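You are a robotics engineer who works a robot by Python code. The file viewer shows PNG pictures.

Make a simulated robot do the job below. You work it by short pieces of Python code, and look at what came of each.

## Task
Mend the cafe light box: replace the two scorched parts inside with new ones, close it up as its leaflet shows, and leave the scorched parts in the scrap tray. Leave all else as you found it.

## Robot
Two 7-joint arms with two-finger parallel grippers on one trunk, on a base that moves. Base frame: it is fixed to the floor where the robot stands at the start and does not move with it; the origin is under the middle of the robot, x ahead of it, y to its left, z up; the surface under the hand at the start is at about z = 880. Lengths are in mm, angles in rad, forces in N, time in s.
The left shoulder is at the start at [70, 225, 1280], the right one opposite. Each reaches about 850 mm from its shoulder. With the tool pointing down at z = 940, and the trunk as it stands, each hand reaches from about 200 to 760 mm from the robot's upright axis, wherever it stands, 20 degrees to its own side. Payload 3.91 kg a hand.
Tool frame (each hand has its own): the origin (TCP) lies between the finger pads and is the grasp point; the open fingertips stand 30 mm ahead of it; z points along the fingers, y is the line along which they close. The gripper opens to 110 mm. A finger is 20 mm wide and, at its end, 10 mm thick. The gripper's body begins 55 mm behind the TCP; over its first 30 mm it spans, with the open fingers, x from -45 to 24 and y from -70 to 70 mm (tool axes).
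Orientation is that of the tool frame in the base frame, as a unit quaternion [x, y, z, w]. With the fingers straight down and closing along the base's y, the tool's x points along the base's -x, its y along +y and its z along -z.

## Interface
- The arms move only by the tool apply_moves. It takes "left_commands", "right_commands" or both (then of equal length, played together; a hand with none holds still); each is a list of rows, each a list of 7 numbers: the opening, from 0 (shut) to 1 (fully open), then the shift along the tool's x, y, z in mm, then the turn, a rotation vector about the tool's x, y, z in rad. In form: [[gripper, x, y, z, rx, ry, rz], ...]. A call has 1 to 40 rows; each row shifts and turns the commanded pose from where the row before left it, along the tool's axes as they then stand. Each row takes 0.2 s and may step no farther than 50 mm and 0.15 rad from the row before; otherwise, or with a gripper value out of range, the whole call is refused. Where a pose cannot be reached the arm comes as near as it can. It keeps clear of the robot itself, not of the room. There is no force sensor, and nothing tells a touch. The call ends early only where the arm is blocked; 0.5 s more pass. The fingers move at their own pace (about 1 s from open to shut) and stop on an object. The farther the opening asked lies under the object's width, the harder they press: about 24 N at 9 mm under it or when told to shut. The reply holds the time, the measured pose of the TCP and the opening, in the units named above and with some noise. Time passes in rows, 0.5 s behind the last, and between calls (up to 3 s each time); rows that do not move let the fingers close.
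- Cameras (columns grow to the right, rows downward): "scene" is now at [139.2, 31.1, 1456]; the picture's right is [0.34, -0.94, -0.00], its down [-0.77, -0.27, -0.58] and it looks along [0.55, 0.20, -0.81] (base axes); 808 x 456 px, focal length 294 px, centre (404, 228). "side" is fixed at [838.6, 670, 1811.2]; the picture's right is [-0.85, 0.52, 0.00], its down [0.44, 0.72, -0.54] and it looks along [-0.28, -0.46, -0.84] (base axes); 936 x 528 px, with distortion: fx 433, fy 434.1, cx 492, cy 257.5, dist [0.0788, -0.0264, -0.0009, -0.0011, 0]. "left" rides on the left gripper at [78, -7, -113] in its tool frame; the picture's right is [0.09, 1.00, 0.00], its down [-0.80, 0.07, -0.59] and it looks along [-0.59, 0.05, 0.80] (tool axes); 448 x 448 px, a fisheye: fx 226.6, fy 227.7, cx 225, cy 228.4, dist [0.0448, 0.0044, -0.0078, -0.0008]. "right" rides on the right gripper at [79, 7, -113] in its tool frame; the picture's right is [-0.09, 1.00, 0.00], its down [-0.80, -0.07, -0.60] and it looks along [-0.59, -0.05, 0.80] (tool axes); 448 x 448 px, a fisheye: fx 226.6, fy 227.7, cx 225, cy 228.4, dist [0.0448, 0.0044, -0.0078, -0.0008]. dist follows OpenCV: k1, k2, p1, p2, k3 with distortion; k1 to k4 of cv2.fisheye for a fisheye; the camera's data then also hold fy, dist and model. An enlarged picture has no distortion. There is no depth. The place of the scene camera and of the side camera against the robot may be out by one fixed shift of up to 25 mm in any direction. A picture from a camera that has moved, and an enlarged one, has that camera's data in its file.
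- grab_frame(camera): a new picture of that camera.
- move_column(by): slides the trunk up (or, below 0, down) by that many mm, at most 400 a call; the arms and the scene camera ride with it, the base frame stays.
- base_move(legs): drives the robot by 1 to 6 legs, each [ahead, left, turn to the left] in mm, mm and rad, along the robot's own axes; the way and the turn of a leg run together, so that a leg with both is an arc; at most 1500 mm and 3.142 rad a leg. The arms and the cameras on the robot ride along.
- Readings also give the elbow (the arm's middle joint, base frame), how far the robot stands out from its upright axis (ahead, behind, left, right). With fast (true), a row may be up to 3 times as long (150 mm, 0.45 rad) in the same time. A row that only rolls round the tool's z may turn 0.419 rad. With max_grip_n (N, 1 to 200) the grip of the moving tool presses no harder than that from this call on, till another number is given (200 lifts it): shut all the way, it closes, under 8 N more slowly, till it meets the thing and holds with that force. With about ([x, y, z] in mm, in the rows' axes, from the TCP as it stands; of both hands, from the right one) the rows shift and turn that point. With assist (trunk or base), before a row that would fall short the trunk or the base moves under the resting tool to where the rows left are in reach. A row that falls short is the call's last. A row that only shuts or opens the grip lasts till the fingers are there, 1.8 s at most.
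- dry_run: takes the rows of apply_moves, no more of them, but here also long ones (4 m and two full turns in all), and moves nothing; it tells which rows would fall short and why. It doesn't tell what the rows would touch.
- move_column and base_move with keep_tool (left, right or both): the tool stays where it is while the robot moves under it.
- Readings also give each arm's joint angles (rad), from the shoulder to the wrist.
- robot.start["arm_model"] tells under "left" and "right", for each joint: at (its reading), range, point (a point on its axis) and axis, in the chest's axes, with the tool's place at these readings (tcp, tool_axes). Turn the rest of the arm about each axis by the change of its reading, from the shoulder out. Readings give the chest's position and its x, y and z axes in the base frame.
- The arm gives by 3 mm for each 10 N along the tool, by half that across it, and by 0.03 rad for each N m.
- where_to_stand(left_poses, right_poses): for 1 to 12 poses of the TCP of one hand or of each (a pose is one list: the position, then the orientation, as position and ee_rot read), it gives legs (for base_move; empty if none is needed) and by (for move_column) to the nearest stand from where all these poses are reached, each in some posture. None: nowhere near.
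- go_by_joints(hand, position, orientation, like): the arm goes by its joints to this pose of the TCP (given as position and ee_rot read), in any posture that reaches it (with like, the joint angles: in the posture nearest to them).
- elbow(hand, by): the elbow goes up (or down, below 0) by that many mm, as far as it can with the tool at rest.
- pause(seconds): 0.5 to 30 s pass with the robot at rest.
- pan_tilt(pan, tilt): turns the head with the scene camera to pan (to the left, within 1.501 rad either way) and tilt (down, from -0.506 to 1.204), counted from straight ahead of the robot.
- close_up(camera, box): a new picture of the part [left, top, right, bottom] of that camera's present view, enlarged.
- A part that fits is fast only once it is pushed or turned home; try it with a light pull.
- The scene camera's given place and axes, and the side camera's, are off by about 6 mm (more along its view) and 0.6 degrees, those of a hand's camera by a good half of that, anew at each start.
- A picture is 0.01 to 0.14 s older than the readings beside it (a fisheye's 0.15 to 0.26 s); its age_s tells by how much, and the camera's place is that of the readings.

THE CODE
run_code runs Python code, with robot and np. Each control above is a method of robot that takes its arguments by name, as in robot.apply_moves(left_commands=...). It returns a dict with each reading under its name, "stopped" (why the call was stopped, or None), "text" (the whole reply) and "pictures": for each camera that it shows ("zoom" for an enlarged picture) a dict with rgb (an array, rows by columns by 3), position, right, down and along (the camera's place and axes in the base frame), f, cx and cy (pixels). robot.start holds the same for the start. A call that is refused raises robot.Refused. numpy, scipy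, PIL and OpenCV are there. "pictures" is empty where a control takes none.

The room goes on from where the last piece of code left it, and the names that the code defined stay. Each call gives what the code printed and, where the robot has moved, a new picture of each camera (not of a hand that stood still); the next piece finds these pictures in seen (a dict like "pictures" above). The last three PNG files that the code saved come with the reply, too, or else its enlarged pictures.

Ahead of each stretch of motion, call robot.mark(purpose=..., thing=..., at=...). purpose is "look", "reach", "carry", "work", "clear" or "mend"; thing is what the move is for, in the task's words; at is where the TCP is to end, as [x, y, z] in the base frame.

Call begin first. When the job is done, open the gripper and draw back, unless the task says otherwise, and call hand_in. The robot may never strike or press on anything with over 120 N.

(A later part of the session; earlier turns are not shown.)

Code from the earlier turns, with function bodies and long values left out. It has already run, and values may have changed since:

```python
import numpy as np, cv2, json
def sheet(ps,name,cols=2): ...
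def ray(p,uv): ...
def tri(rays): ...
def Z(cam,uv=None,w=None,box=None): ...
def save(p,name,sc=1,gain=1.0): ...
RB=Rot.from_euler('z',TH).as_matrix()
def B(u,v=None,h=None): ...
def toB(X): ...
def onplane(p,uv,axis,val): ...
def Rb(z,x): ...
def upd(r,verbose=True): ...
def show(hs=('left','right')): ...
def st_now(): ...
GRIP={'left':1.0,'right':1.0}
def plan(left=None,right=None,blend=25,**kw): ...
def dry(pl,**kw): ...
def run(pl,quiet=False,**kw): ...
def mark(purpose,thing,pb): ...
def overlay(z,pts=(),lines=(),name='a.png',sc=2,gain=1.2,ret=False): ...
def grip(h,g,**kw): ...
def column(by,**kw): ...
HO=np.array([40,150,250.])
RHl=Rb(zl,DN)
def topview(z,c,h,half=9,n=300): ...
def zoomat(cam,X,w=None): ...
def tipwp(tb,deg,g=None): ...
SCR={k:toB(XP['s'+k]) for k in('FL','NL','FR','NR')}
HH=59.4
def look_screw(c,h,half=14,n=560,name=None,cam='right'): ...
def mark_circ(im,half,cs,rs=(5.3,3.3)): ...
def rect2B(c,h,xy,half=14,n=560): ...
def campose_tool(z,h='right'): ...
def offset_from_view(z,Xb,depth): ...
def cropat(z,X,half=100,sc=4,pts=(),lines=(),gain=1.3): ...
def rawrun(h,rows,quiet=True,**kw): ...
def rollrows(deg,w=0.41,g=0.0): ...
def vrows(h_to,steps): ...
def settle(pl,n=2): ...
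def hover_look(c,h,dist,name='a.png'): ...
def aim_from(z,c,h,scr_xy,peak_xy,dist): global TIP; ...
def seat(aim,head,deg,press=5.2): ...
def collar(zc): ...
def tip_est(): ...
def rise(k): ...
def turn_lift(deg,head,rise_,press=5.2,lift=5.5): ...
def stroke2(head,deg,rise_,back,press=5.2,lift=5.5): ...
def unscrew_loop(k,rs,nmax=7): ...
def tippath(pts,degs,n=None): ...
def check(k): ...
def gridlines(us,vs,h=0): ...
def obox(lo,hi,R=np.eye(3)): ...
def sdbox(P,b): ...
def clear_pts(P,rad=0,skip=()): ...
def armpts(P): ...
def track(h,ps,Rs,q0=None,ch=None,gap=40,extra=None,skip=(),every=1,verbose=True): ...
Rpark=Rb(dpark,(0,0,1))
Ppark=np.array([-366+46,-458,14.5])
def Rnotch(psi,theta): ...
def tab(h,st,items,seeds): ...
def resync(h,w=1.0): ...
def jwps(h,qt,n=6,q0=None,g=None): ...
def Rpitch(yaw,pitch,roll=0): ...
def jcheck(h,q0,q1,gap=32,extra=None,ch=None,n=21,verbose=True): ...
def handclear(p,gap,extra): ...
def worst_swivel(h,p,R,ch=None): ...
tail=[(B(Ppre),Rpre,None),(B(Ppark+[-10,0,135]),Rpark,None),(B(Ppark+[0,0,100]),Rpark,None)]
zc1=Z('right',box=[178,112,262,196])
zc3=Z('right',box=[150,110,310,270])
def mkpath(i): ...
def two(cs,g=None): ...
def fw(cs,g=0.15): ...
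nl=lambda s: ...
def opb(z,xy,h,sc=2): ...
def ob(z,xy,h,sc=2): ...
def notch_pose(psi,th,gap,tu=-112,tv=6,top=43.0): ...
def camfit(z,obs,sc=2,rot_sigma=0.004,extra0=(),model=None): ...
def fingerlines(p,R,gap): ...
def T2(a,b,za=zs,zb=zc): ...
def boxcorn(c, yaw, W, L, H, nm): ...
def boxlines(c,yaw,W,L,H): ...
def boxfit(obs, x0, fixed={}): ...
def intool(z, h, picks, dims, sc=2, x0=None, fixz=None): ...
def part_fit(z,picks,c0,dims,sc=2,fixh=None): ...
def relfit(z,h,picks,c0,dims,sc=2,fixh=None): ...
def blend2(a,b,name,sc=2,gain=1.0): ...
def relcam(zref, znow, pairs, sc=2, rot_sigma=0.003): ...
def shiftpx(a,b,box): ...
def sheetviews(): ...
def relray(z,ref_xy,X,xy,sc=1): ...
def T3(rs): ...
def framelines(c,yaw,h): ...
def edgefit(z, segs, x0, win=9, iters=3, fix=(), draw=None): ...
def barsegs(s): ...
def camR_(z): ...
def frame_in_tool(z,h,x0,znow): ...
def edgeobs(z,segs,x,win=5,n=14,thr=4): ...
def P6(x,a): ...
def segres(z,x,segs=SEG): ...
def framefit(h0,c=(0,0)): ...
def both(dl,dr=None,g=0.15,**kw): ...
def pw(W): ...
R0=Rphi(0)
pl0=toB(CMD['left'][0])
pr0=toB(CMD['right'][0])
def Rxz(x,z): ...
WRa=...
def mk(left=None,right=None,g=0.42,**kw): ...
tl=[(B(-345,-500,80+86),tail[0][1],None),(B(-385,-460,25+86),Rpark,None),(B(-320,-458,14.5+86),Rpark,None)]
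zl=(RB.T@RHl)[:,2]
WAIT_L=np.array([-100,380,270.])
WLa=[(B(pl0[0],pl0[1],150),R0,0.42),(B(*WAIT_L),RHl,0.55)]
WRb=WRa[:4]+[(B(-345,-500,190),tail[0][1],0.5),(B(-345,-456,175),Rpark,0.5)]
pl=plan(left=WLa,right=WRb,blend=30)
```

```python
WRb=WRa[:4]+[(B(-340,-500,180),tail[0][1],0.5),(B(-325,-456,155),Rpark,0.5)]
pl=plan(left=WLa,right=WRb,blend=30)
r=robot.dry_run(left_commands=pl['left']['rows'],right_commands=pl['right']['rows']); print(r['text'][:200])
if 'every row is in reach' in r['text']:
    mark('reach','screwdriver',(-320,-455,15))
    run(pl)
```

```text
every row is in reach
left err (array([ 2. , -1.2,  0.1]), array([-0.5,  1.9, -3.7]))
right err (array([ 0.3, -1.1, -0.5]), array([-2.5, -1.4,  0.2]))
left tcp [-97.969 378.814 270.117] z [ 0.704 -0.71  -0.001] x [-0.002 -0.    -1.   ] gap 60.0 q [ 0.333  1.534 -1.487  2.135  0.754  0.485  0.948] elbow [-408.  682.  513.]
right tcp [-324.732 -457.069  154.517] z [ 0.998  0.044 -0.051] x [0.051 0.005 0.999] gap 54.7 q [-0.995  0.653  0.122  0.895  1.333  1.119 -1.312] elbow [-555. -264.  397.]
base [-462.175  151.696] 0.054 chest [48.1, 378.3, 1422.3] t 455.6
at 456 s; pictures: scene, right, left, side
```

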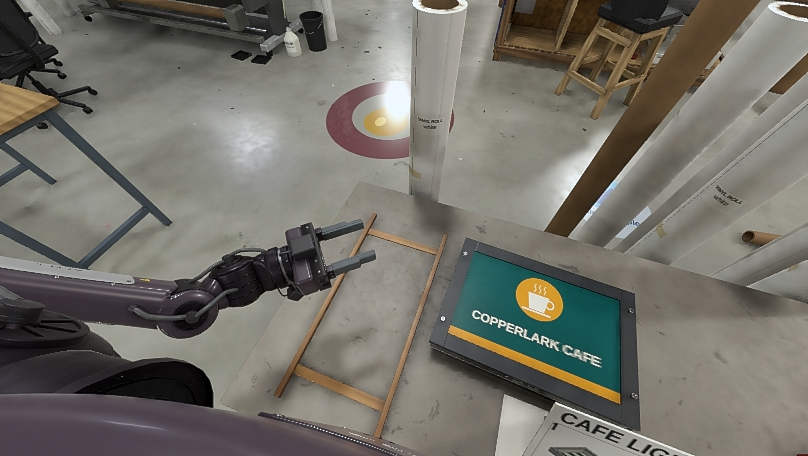

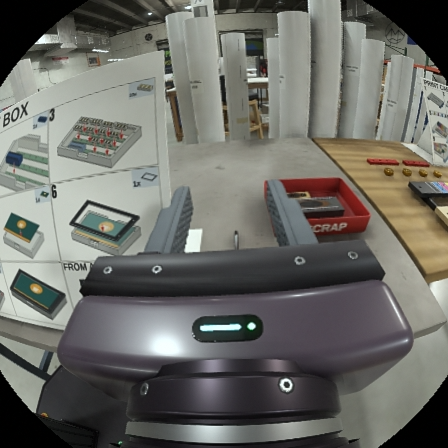

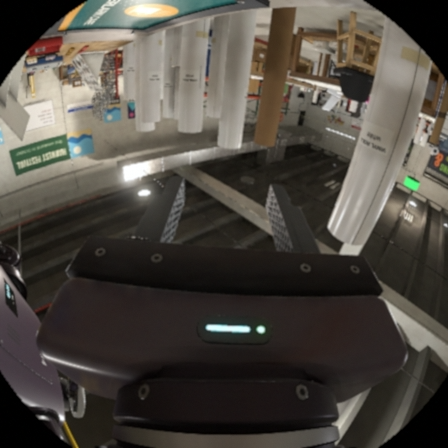

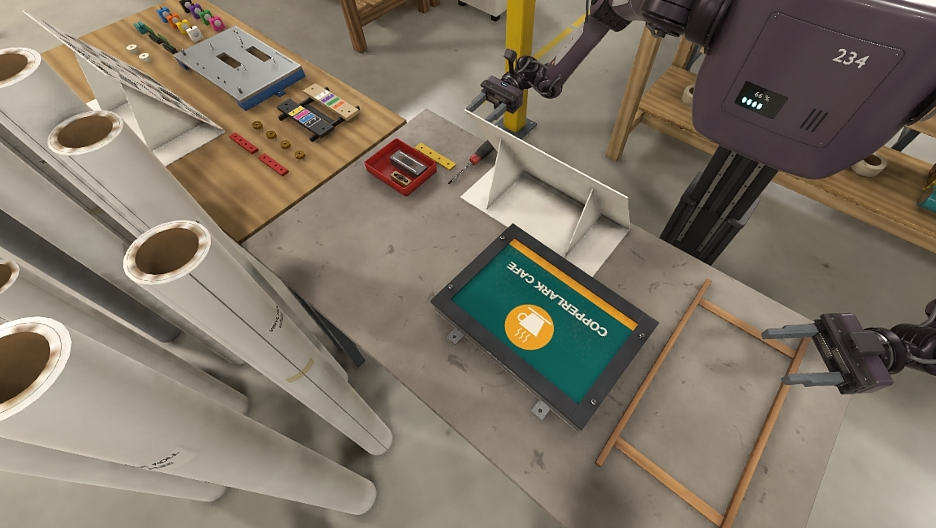

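```python
for k in SCR: print(k,rise(k))
zsd2=zoomat('side',B(-270,-455,10),80)
zh=Z('right',(236,225),120)
Rp=RB.T@Rpark
ax=[B(*(Ppark+Rp[:,2]*t)) for t in (-45,0,60,160.5)]
a=overlay(zsd2,pts=ax,sc=1,ret=True); b=overlay(zh,pts=ax,sc=1,ret=True)
sheet([a,b],'a.png',2)
ims=[]
for k in ('FL','FR','NL','NR'):
    z=zoomat('scene',B(SCR[k][0],SCR[k][1],62),50); ims.append(cropat(z,B(SCR[k][0],SCR[k][1],62),half=60,sc=3))
for k in ('FL','FR','NL','NR'):
    z=zoomat('side',B(SCR[k][0],SCR[k][1],62),58); ims.append(cropat(z,B(SCR[k][0],SCR[k][1],62),half=60,sc=3))
sheet(ims,'b.png',4)
save(zc1,'c.png',2)
```

```text
FL [ 4.48 -0.1   0.99]
NL [4.58 0.02 0.98]
FR [ 5.13 -0.04  0.97]
NR [ 4.94 -0.01  0.98]
Traceback (most recent call last):
  File "code176", line 14, in <module>
    sheet(ims,'b.png',4)
    ~~~~~^^^^^^^^^^^^^^^
  File "code2", line 11, in sheet
    h=max(i.shape[0] for i in ims); w=max(i.shape[1] for i in ims)
  File "code2", line 11, in <genexpr>
    h=max(i.shape[0] for i in ims); w=max(i.shape[1] for i in ims)
          ^^^^^^^
AttributeError: 'tuple' object has no attribute 'shape'
at 456 s; pictures: a.png
```

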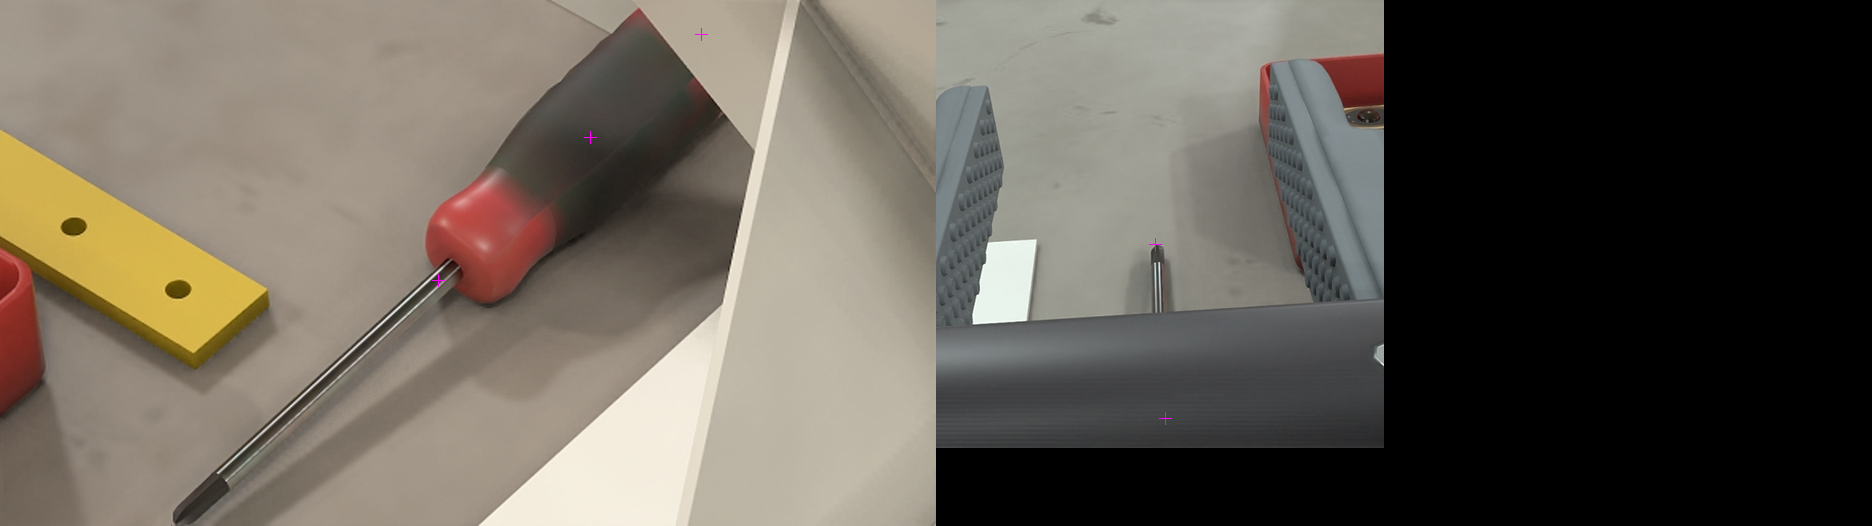

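```python
sheet([i[0] if isinstance(i,tuple) else i for i in ims],'b.png',4)
column(-89)
zq=Z('right',(232,215),150)
ax=[B(*(Ppark+Rp[:,2]*t)) for t in (-45,0,60,160.5)]
sheet([overlay(zq,pts=ax,sc=2,ret=True),overlay(zc1,pts=ax,sc=2,ret=True)],'a.png',2)
```

```text
[(array([ 1.8, -1.6, -0.9]), array([-0.5,  1.9, -3.7])), (array([ 0.5, -0.8,  0.3]), array([-0.8, -0.2,  1.8]))]
left tcp [-98.215 378.367 180.117] z [ 0.704 -0.71  -0.001] x [-0.002 -0.    -1.   ] gap 60.0 q [ 0.368  1.532 -1.524  2.128  0.757  0.487  0.949] elbow [-408.  678.  427.]
right tcp [-324.451 -456.843   66.317] z [ 0.998  0.046 -0.052] x [0.052 0.003 0.999] gap 54.7 q [-0.995  0.648  0.134  0.901  1.312  1.131 -1.33 ] elbow [-557. -262.  311.]
base [-462.175  151.696] 0.054 chest [47.6, 379.1, 1335.9] t 457.2
at 457 s; pictures: scene, right, left, side, b.png, a.png
```

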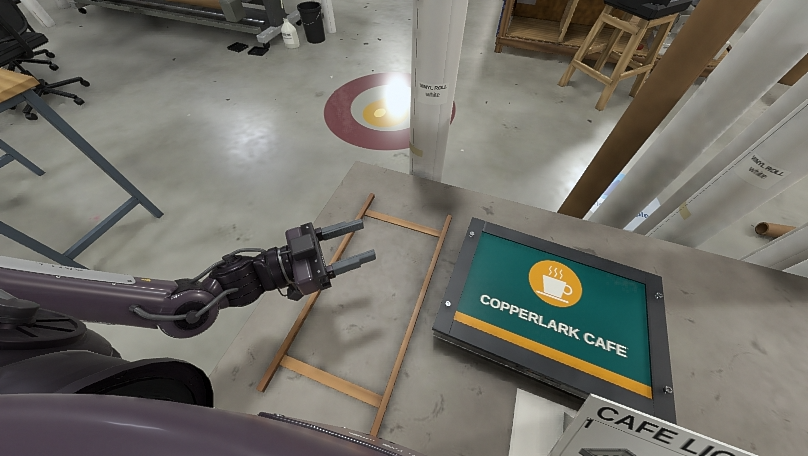

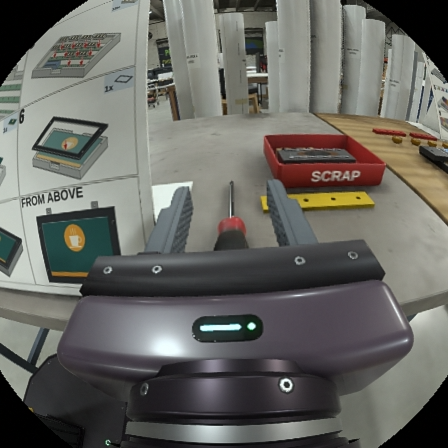

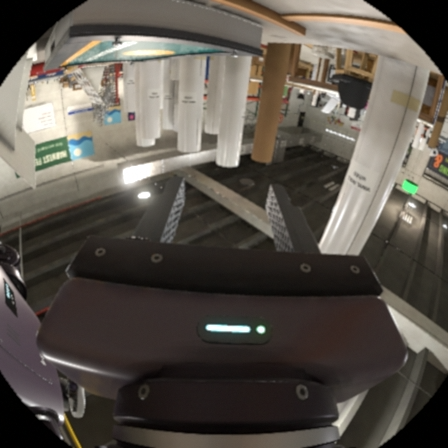

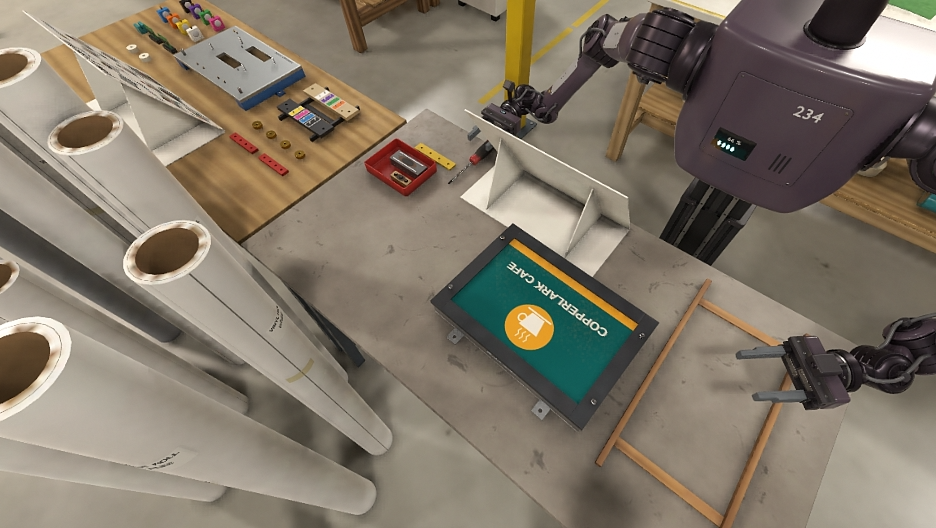

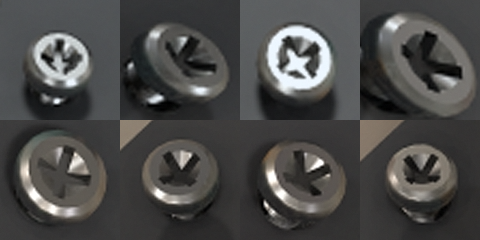

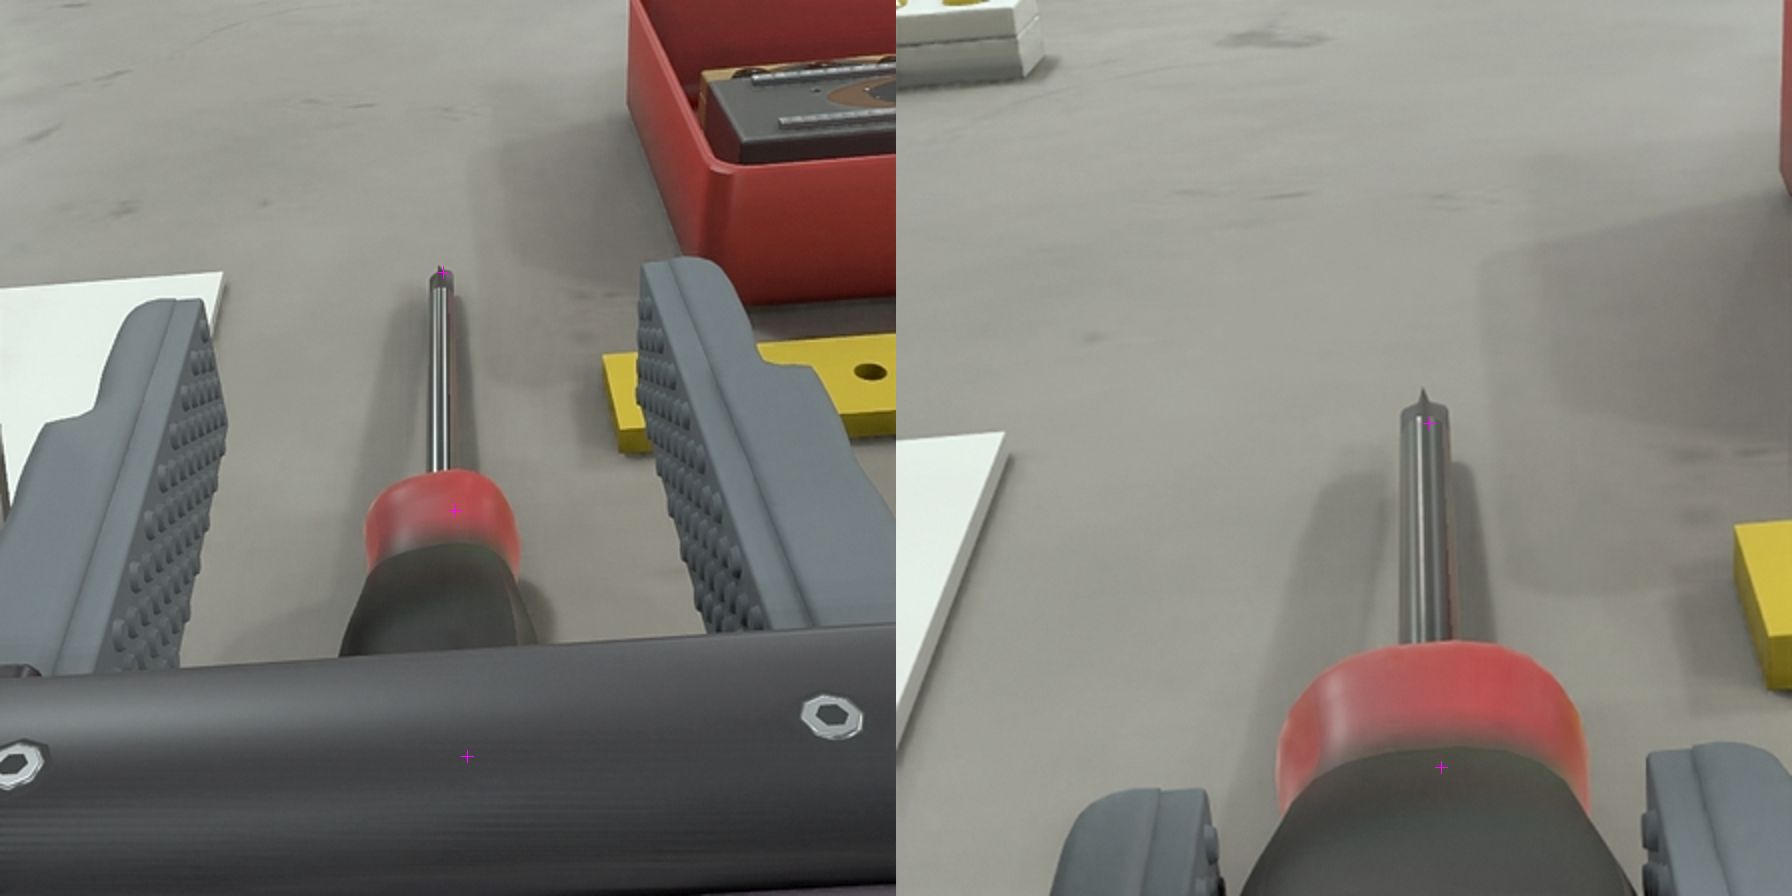

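```python
print('hand tip',onplane(zq,(441/2,266/2),2,6.0),'shaft@collar',onplane(zq,(439/2,470/2),2,10.0),'collar mid',onplane(zq,(443/2,522/2),2,11.8))
print('side tip',onplane(zsd2,(174,521),2,6.0),'joint',onplane(zsd2,(456,264),2,11.0))
print('tri tip',toB(tri([ray(zq,(441/2,266/2)),ray(zsd2,(174,521))])) if True else '')
zq2=Z('right',(232,190),40); zq3=Z('right',(232,228),60)
sheet([overlay(zq2,sc=2,ret=True),overlay(zq3,sc=2,ret=True)],'a.png',2)
save(zc3,'b.png',2)
```

```text
hand tip [-156.657 -450.337    6.   ] shaft@collar [-246.093 -452.079   10.   ] collar mid [-263.992 -453.307   11.8  ]
side tip [-162.8   -452.823    6.   ] joint [-267.383 -456.227   11.   ]
Traceback (most recent call last):
  File "code178", line 4, in <module>
    print('tri tip',toB(tri([ray(zq,(441/2,266/2)),ray(zsd2,(174,521))])) if True else '')
                    ~~~^^^^^^^^^^^^^^^^^^^^^^^^^^^^^^^^^^^^^^^^^^^^^^^^^^
  File "code9", line 10, in toB
    def toB(X): return (np.array(X,float)-OB)@RB
                        ~~~~~~~~^^^^^^^^^
ValueError: setting an array element with a sequence. The requested array has an inhomogeneous shape after 1 dimensions. The detected shape was (2,) + inhomogeneous part.
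at 457 s; pictures: none, as the robot has not moved
```

```python
print('tri tip',T3([ray(zq,(441/2,266/2)),ray(zsd2,(174,521))]))
zq2=Z('right',(232,184),40); zq3=Z('right',(232,228),60)
sheet([overlay(zq2,sc=2,ret=True),overlay(zq3,sc=2,ret=True)],'a.png',2)
save(zc3,'b.png',2)
```

```text
tri tip (array([-161.27, -450.78,    8.53]), array([0.22, 0.22]))
at 457 s; pictures: a.png, b.png
```

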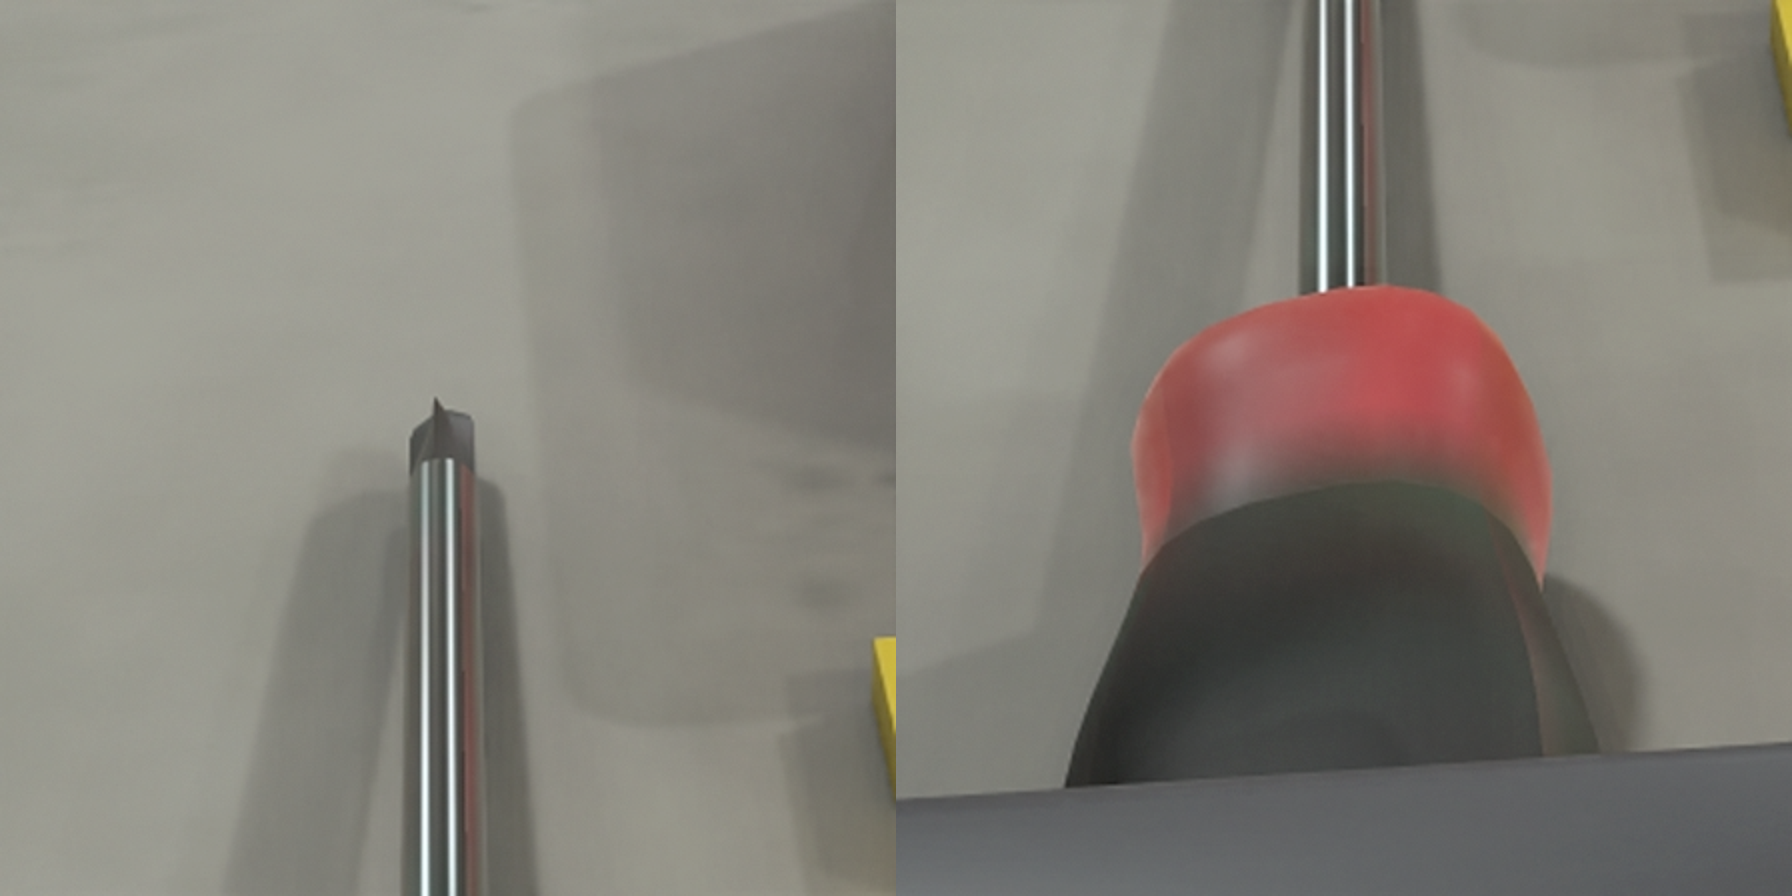

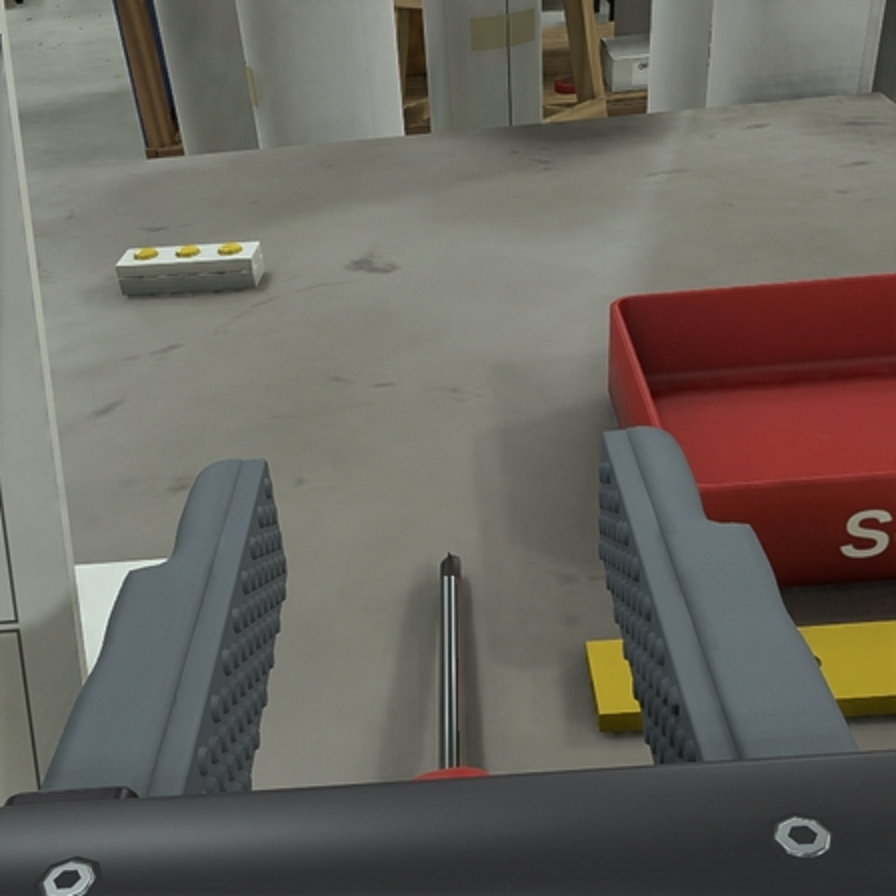

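```python
Rgr=Rb([0.998,0.032,-0.052],[0.052,0.0,0.999])
print(RB.T@Rgr)
Pgr=np.array([-320.5,-455.0,16.0])
pl=plan(right=[(B(Pgr[0],Pgr[1],40),Rgr,0.48),(B(*Pgr),Rgr,0.44)],blend=10,vmax=22,vend=6)
settle(pl,1)
r=dry(pl)
run(pl)
zq=Z('right',(232,190),140)
def toolrect(z,half=0.30,n=700,h='right',ctr=(0,0,80)):
    # re-render picture z as seen from the same camera in a fixed tool-relative view
    return None
print(campose_tool(zq),campose_tool(zc1), zq['f'],zq['cx'],zq['cy'],zc1['f'],zc1['cx'],zc1['cy'])
save(zq,'a.png',2)
```

```text
[[ 0.052  0.032  0.998]
 [ 0.    -0.999  0.032]
 [ 0.999 -0.002 -0.052]]
dry 4 rows: every row is in reach
right err (array([ 0.5, -0.5, -1.4]), array([-1.9, -3.3, -1.5]))
right tcp [-320.046 -455.504   14.617] z [ 0.998  0.03  -0.049] x [0.049 0.002 0.999] gap 48.8 q [-0.775  0.555  0.199  0.703  1.134  1.332 -1.459] elbow [-535. -240.  260.]
base [-462.175  151.696] 0.054 chest [46.4, 378.8, 1334.1] t 458.3
(array([ 363.145, -156.829,  893.779]), array([[ 0.044,  0.33 ,  0.943],
       [ 0.016, -0.944,  0.33 ],
       [ 0.999,  0.   , -0.047]])) (array([ 364.483, -158.909,  896.096]), array([[ 0.047,  0.342,  0.938],
       [ 0.022, -0.94 ,  0.342],
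       [ 0.999,  0.005, -0.051]])) 656.3 200.0 350.0 1072.1 250.5 601.3
at 458 s; pictures: scene, right, left, side, a.png
```

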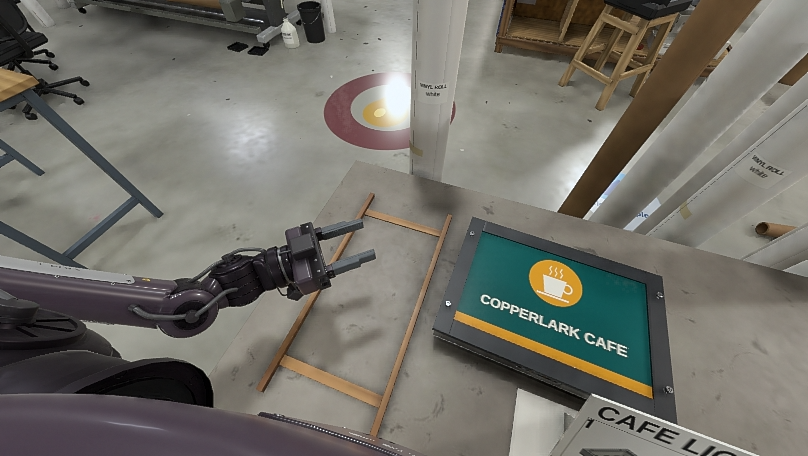

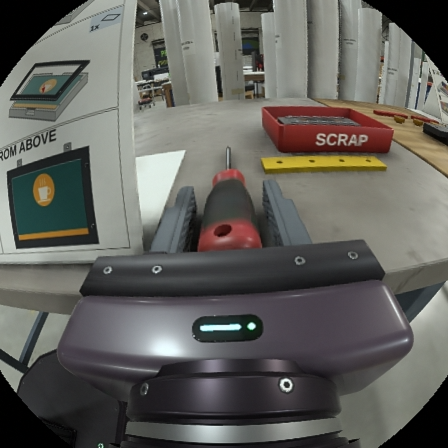

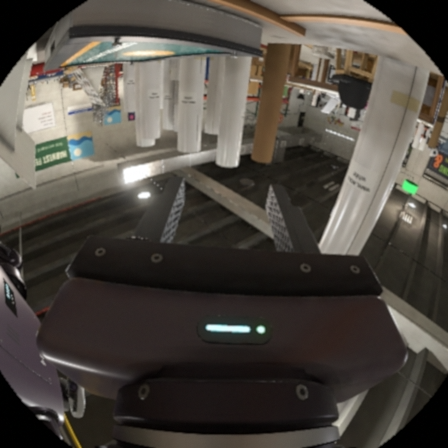

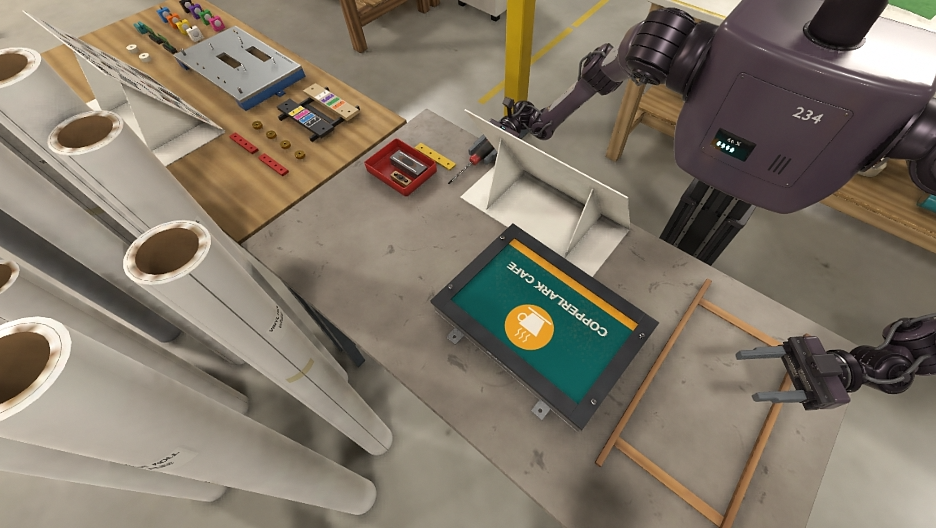

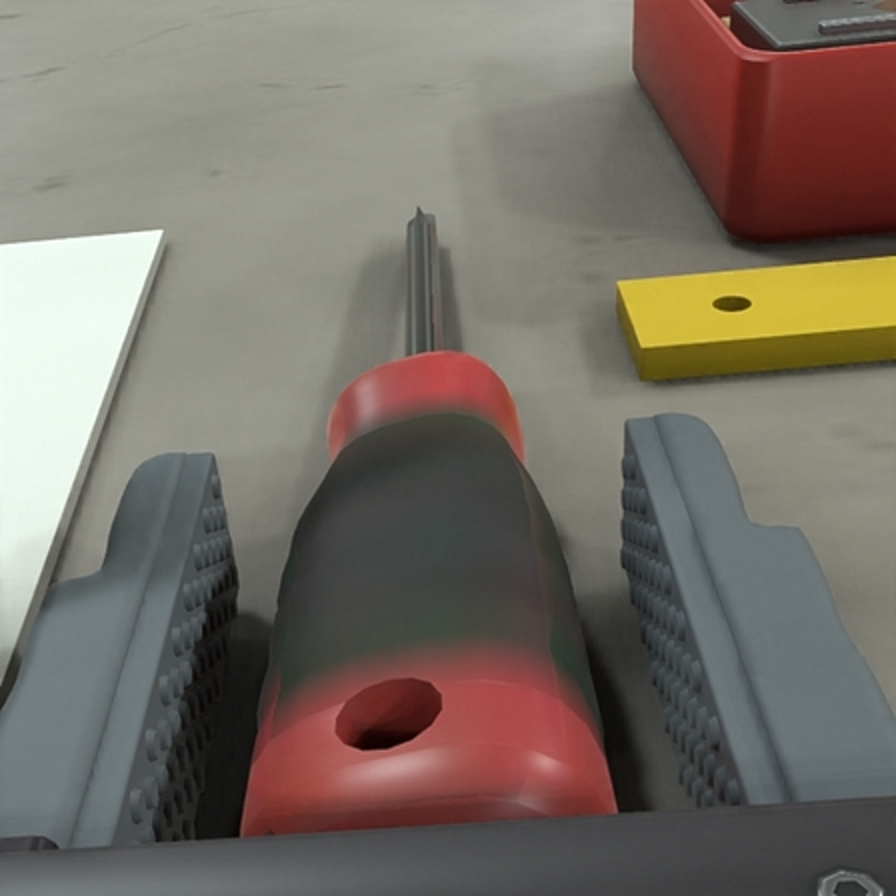

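```python
grip('right',0.0,max_grip_n=200)
show(('right',))
zq_g=Z('right',(232,190),140)
zt_g=Z('right',(229,150),38)
sheet([overlay(zq_g,sc=2,ret=True),overlay(zt_g,sc=2,ret=True)],'a.png',2)
```

```text
right tcp [-320.136 -455.79    14.817] z [ 0.998  0.03  -0.046] x [0.046 0.002 0.999] gap 32.8 q [-0.771  0.555  0.204  0.7    1.133  1.337 -1.459] elbow [-535. -240.  260.]
base [-462.145  151.791] 0.054 chest [46.5, 379.2, 1334.1] t 459.7
at 460 s; pictures: scene, right, left, side, a.png
```

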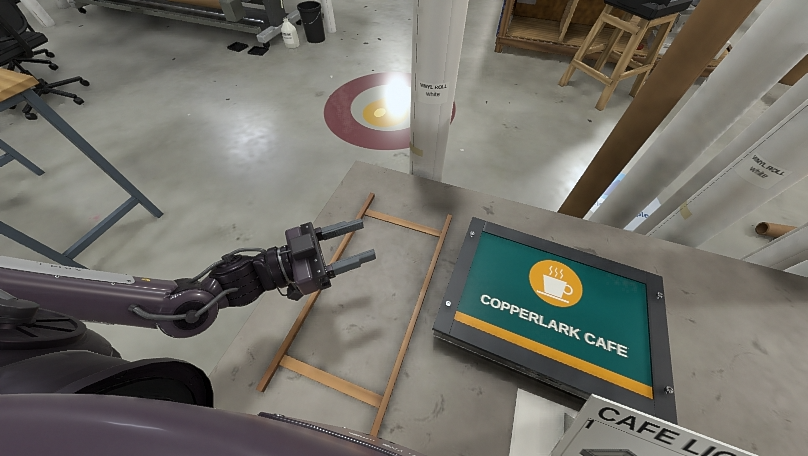

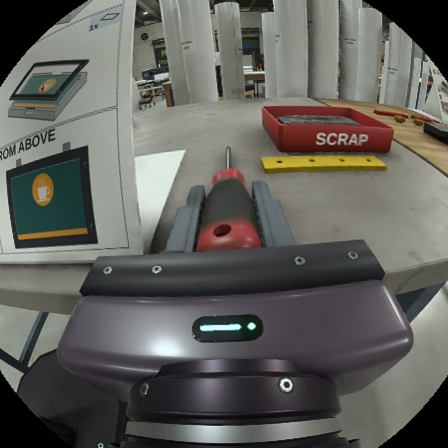

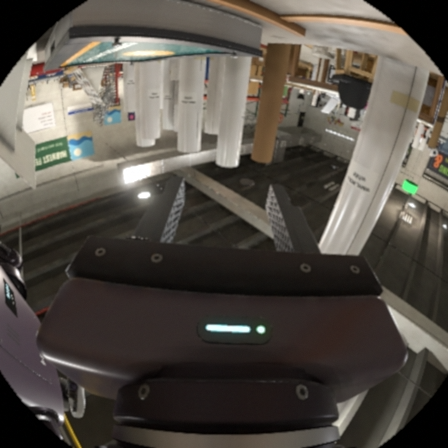

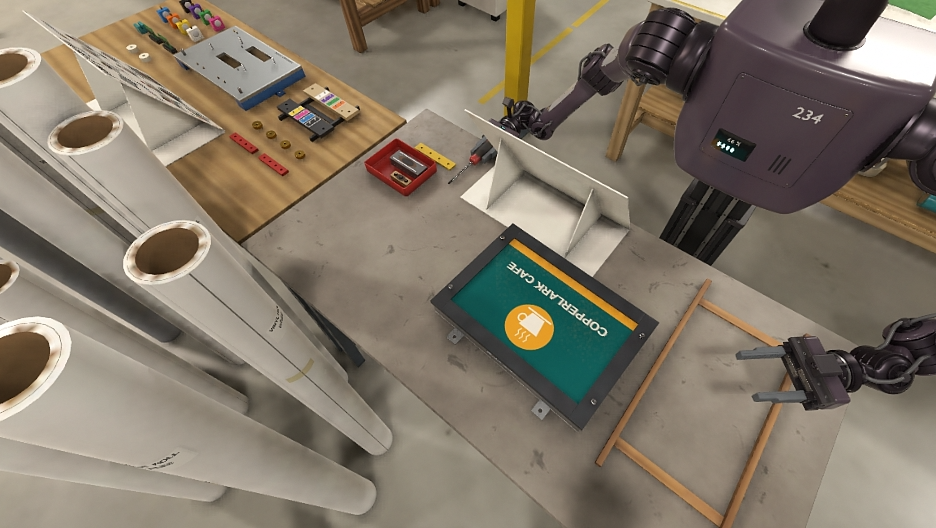

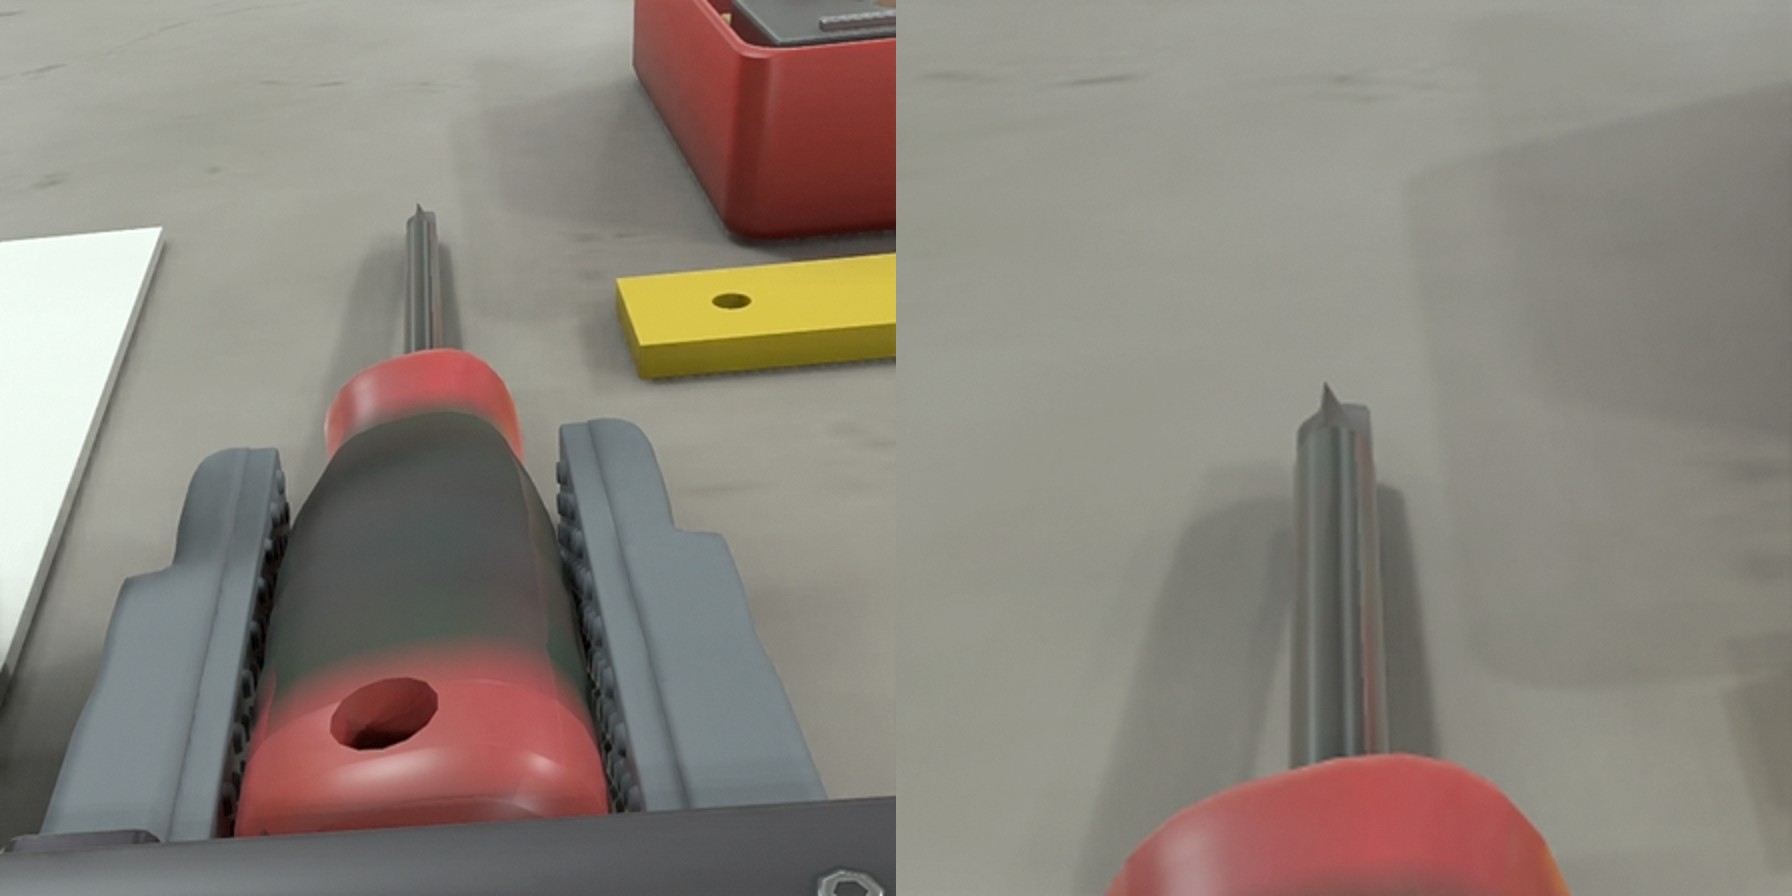

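```python
mark('carry','screwdriver',(90,-192,252))
column(100)
print(st_now())
import dis,io
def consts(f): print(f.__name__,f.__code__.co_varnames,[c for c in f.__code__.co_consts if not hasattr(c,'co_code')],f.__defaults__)
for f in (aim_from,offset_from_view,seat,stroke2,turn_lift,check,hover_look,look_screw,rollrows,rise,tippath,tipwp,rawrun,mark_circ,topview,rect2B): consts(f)
```

```text
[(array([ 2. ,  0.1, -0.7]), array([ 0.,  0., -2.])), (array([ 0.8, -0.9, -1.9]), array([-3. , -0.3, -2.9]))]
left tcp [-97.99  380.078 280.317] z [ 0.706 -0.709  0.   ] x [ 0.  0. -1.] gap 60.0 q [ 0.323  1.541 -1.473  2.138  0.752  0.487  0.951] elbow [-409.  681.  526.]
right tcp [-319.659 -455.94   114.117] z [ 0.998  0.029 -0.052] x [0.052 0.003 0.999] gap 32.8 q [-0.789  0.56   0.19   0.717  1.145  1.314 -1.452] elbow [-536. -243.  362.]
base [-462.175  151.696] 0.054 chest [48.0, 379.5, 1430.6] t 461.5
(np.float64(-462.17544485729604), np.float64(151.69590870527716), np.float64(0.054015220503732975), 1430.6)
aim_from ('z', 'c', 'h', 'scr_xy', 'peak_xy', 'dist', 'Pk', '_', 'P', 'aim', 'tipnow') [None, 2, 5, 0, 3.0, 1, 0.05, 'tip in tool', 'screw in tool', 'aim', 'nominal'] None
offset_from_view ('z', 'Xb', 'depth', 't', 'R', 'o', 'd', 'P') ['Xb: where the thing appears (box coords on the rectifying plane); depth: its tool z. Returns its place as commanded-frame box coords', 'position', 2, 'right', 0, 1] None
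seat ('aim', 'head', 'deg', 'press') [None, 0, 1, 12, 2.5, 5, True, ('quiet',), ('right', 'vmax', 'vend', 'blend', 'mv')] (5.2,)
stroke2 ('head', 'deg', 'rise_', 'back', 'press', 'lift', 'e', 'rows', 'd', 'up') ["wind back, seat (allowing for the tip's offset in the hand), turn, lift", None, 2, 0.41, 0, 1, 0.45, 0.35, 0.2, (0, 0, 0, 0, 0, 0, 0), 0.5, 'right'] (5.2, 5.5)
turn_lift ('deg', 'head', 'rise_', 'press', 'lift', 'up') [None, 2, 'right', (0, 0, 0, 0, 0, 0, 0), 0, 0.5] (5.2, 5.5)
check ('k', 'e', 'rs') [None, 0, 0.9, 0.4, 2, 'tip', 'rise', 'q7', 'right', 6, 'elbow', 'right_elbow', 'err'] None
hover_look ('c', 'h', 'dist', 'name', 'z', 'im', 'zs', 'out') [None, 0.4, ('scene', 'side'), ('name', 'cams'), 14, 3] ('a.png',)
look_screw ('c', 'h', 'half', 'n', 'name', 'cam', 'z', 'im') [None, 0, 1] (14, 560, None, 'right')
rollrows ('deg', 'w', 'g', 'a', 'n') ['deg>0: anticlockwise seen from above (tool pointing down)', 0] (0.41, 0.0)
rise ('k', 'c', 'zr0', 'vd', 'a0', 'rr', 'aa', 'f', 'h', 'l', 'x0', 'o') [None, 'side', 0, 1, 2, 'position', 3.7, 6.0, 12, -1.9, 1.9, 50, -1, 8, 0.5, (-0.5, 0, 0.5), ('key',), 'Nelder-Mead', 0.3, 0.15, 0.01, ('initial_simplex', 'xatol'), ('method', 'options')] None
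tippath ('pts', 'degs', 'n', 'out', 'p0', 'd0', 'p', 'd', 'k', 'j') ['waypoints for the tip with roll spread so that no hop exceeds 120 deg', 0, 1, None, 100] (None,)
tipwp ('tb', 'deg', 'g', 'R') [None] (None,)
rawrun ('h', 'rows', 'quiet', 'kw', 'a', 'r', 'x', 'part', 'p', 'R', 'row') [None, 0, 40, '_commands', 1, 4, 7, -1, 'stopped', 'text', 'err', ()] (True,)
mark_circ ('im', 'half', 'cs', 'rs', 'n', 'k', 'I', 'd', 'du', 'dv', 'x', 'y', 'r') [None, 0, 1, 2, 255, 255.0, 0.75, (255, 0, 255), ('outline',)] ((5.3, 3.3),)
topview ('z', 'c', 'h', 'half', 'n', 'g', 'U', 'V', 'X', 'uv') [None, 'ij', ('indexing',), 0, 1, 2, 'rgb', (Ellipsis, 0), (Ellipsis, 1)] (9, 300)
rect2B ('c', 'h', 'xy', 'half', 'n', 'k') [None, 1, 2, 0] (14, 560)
at 461 s; pictures: scene, right, left, side
```

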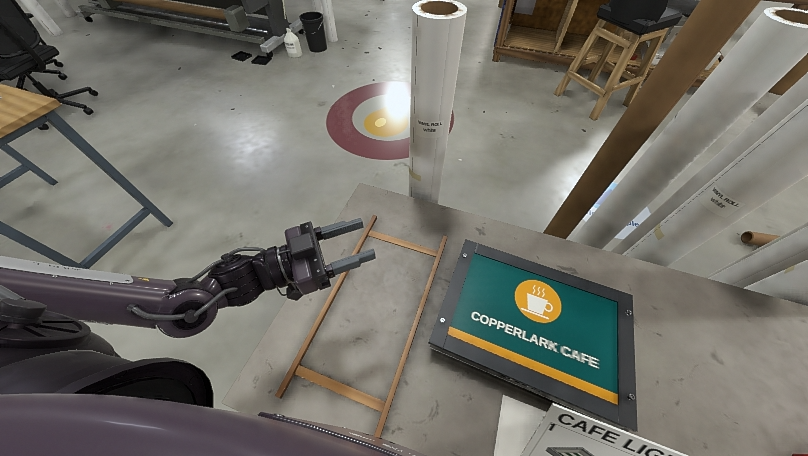

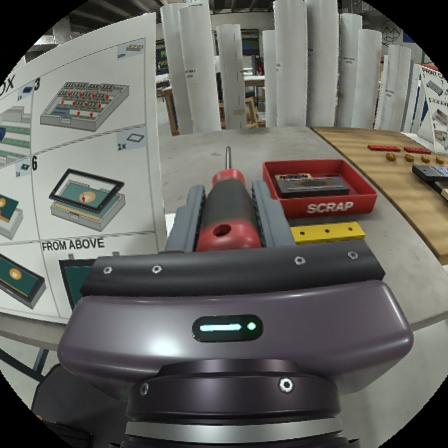

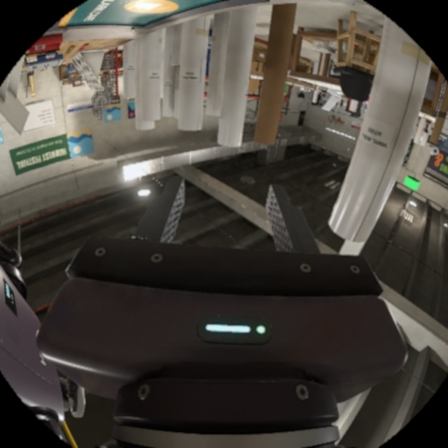

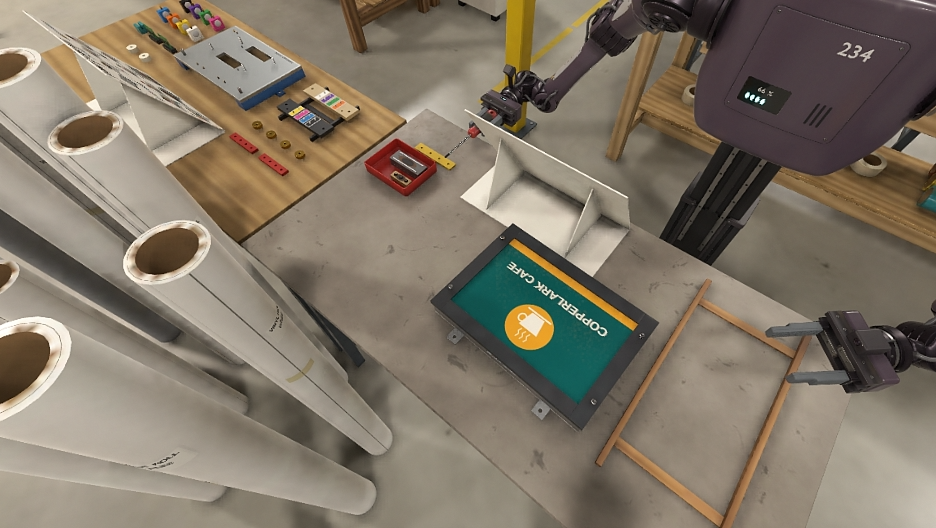

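```python
RS={k:float(rise(k)[0]) for k in SCR}; print(RS)
def tv(cam,k,hh,half=8,n=400,w=None):
    c=SCR[k]
    z=zoomat(cam,B(c[0],c[1],hh),w or (58 if cam=='side' else 50))
    return topview(z,c,hh,half=half,n=n)
ims=[]
for cam in ('side','scene'):
    for k in ('FR','NR','NL','FL'):
        im=tv(cam,k,HH+RS[k]); ims.append(np.clip(im.astype(float)*1.4,0,255).astype(np.uint8))
sheet(ims,'a.png',4)
dis.dis(topview) if False else None
print(rect2B(np.array([0,0]),60,(0,0)),rect2B(np.array([0,0]),60,(560,0)),rect2B(np.array([0,0]),60,(0,560)))
```

```text
{'FL': 4.48, 'NL': 4.58, 'FR': 5.11, 'NR': 4.94}
[14. 14. 60.] [ 14.   -14.05  60.  ] [-14.05  14.    60.  ]
at 461 s; pictures: a.png
```

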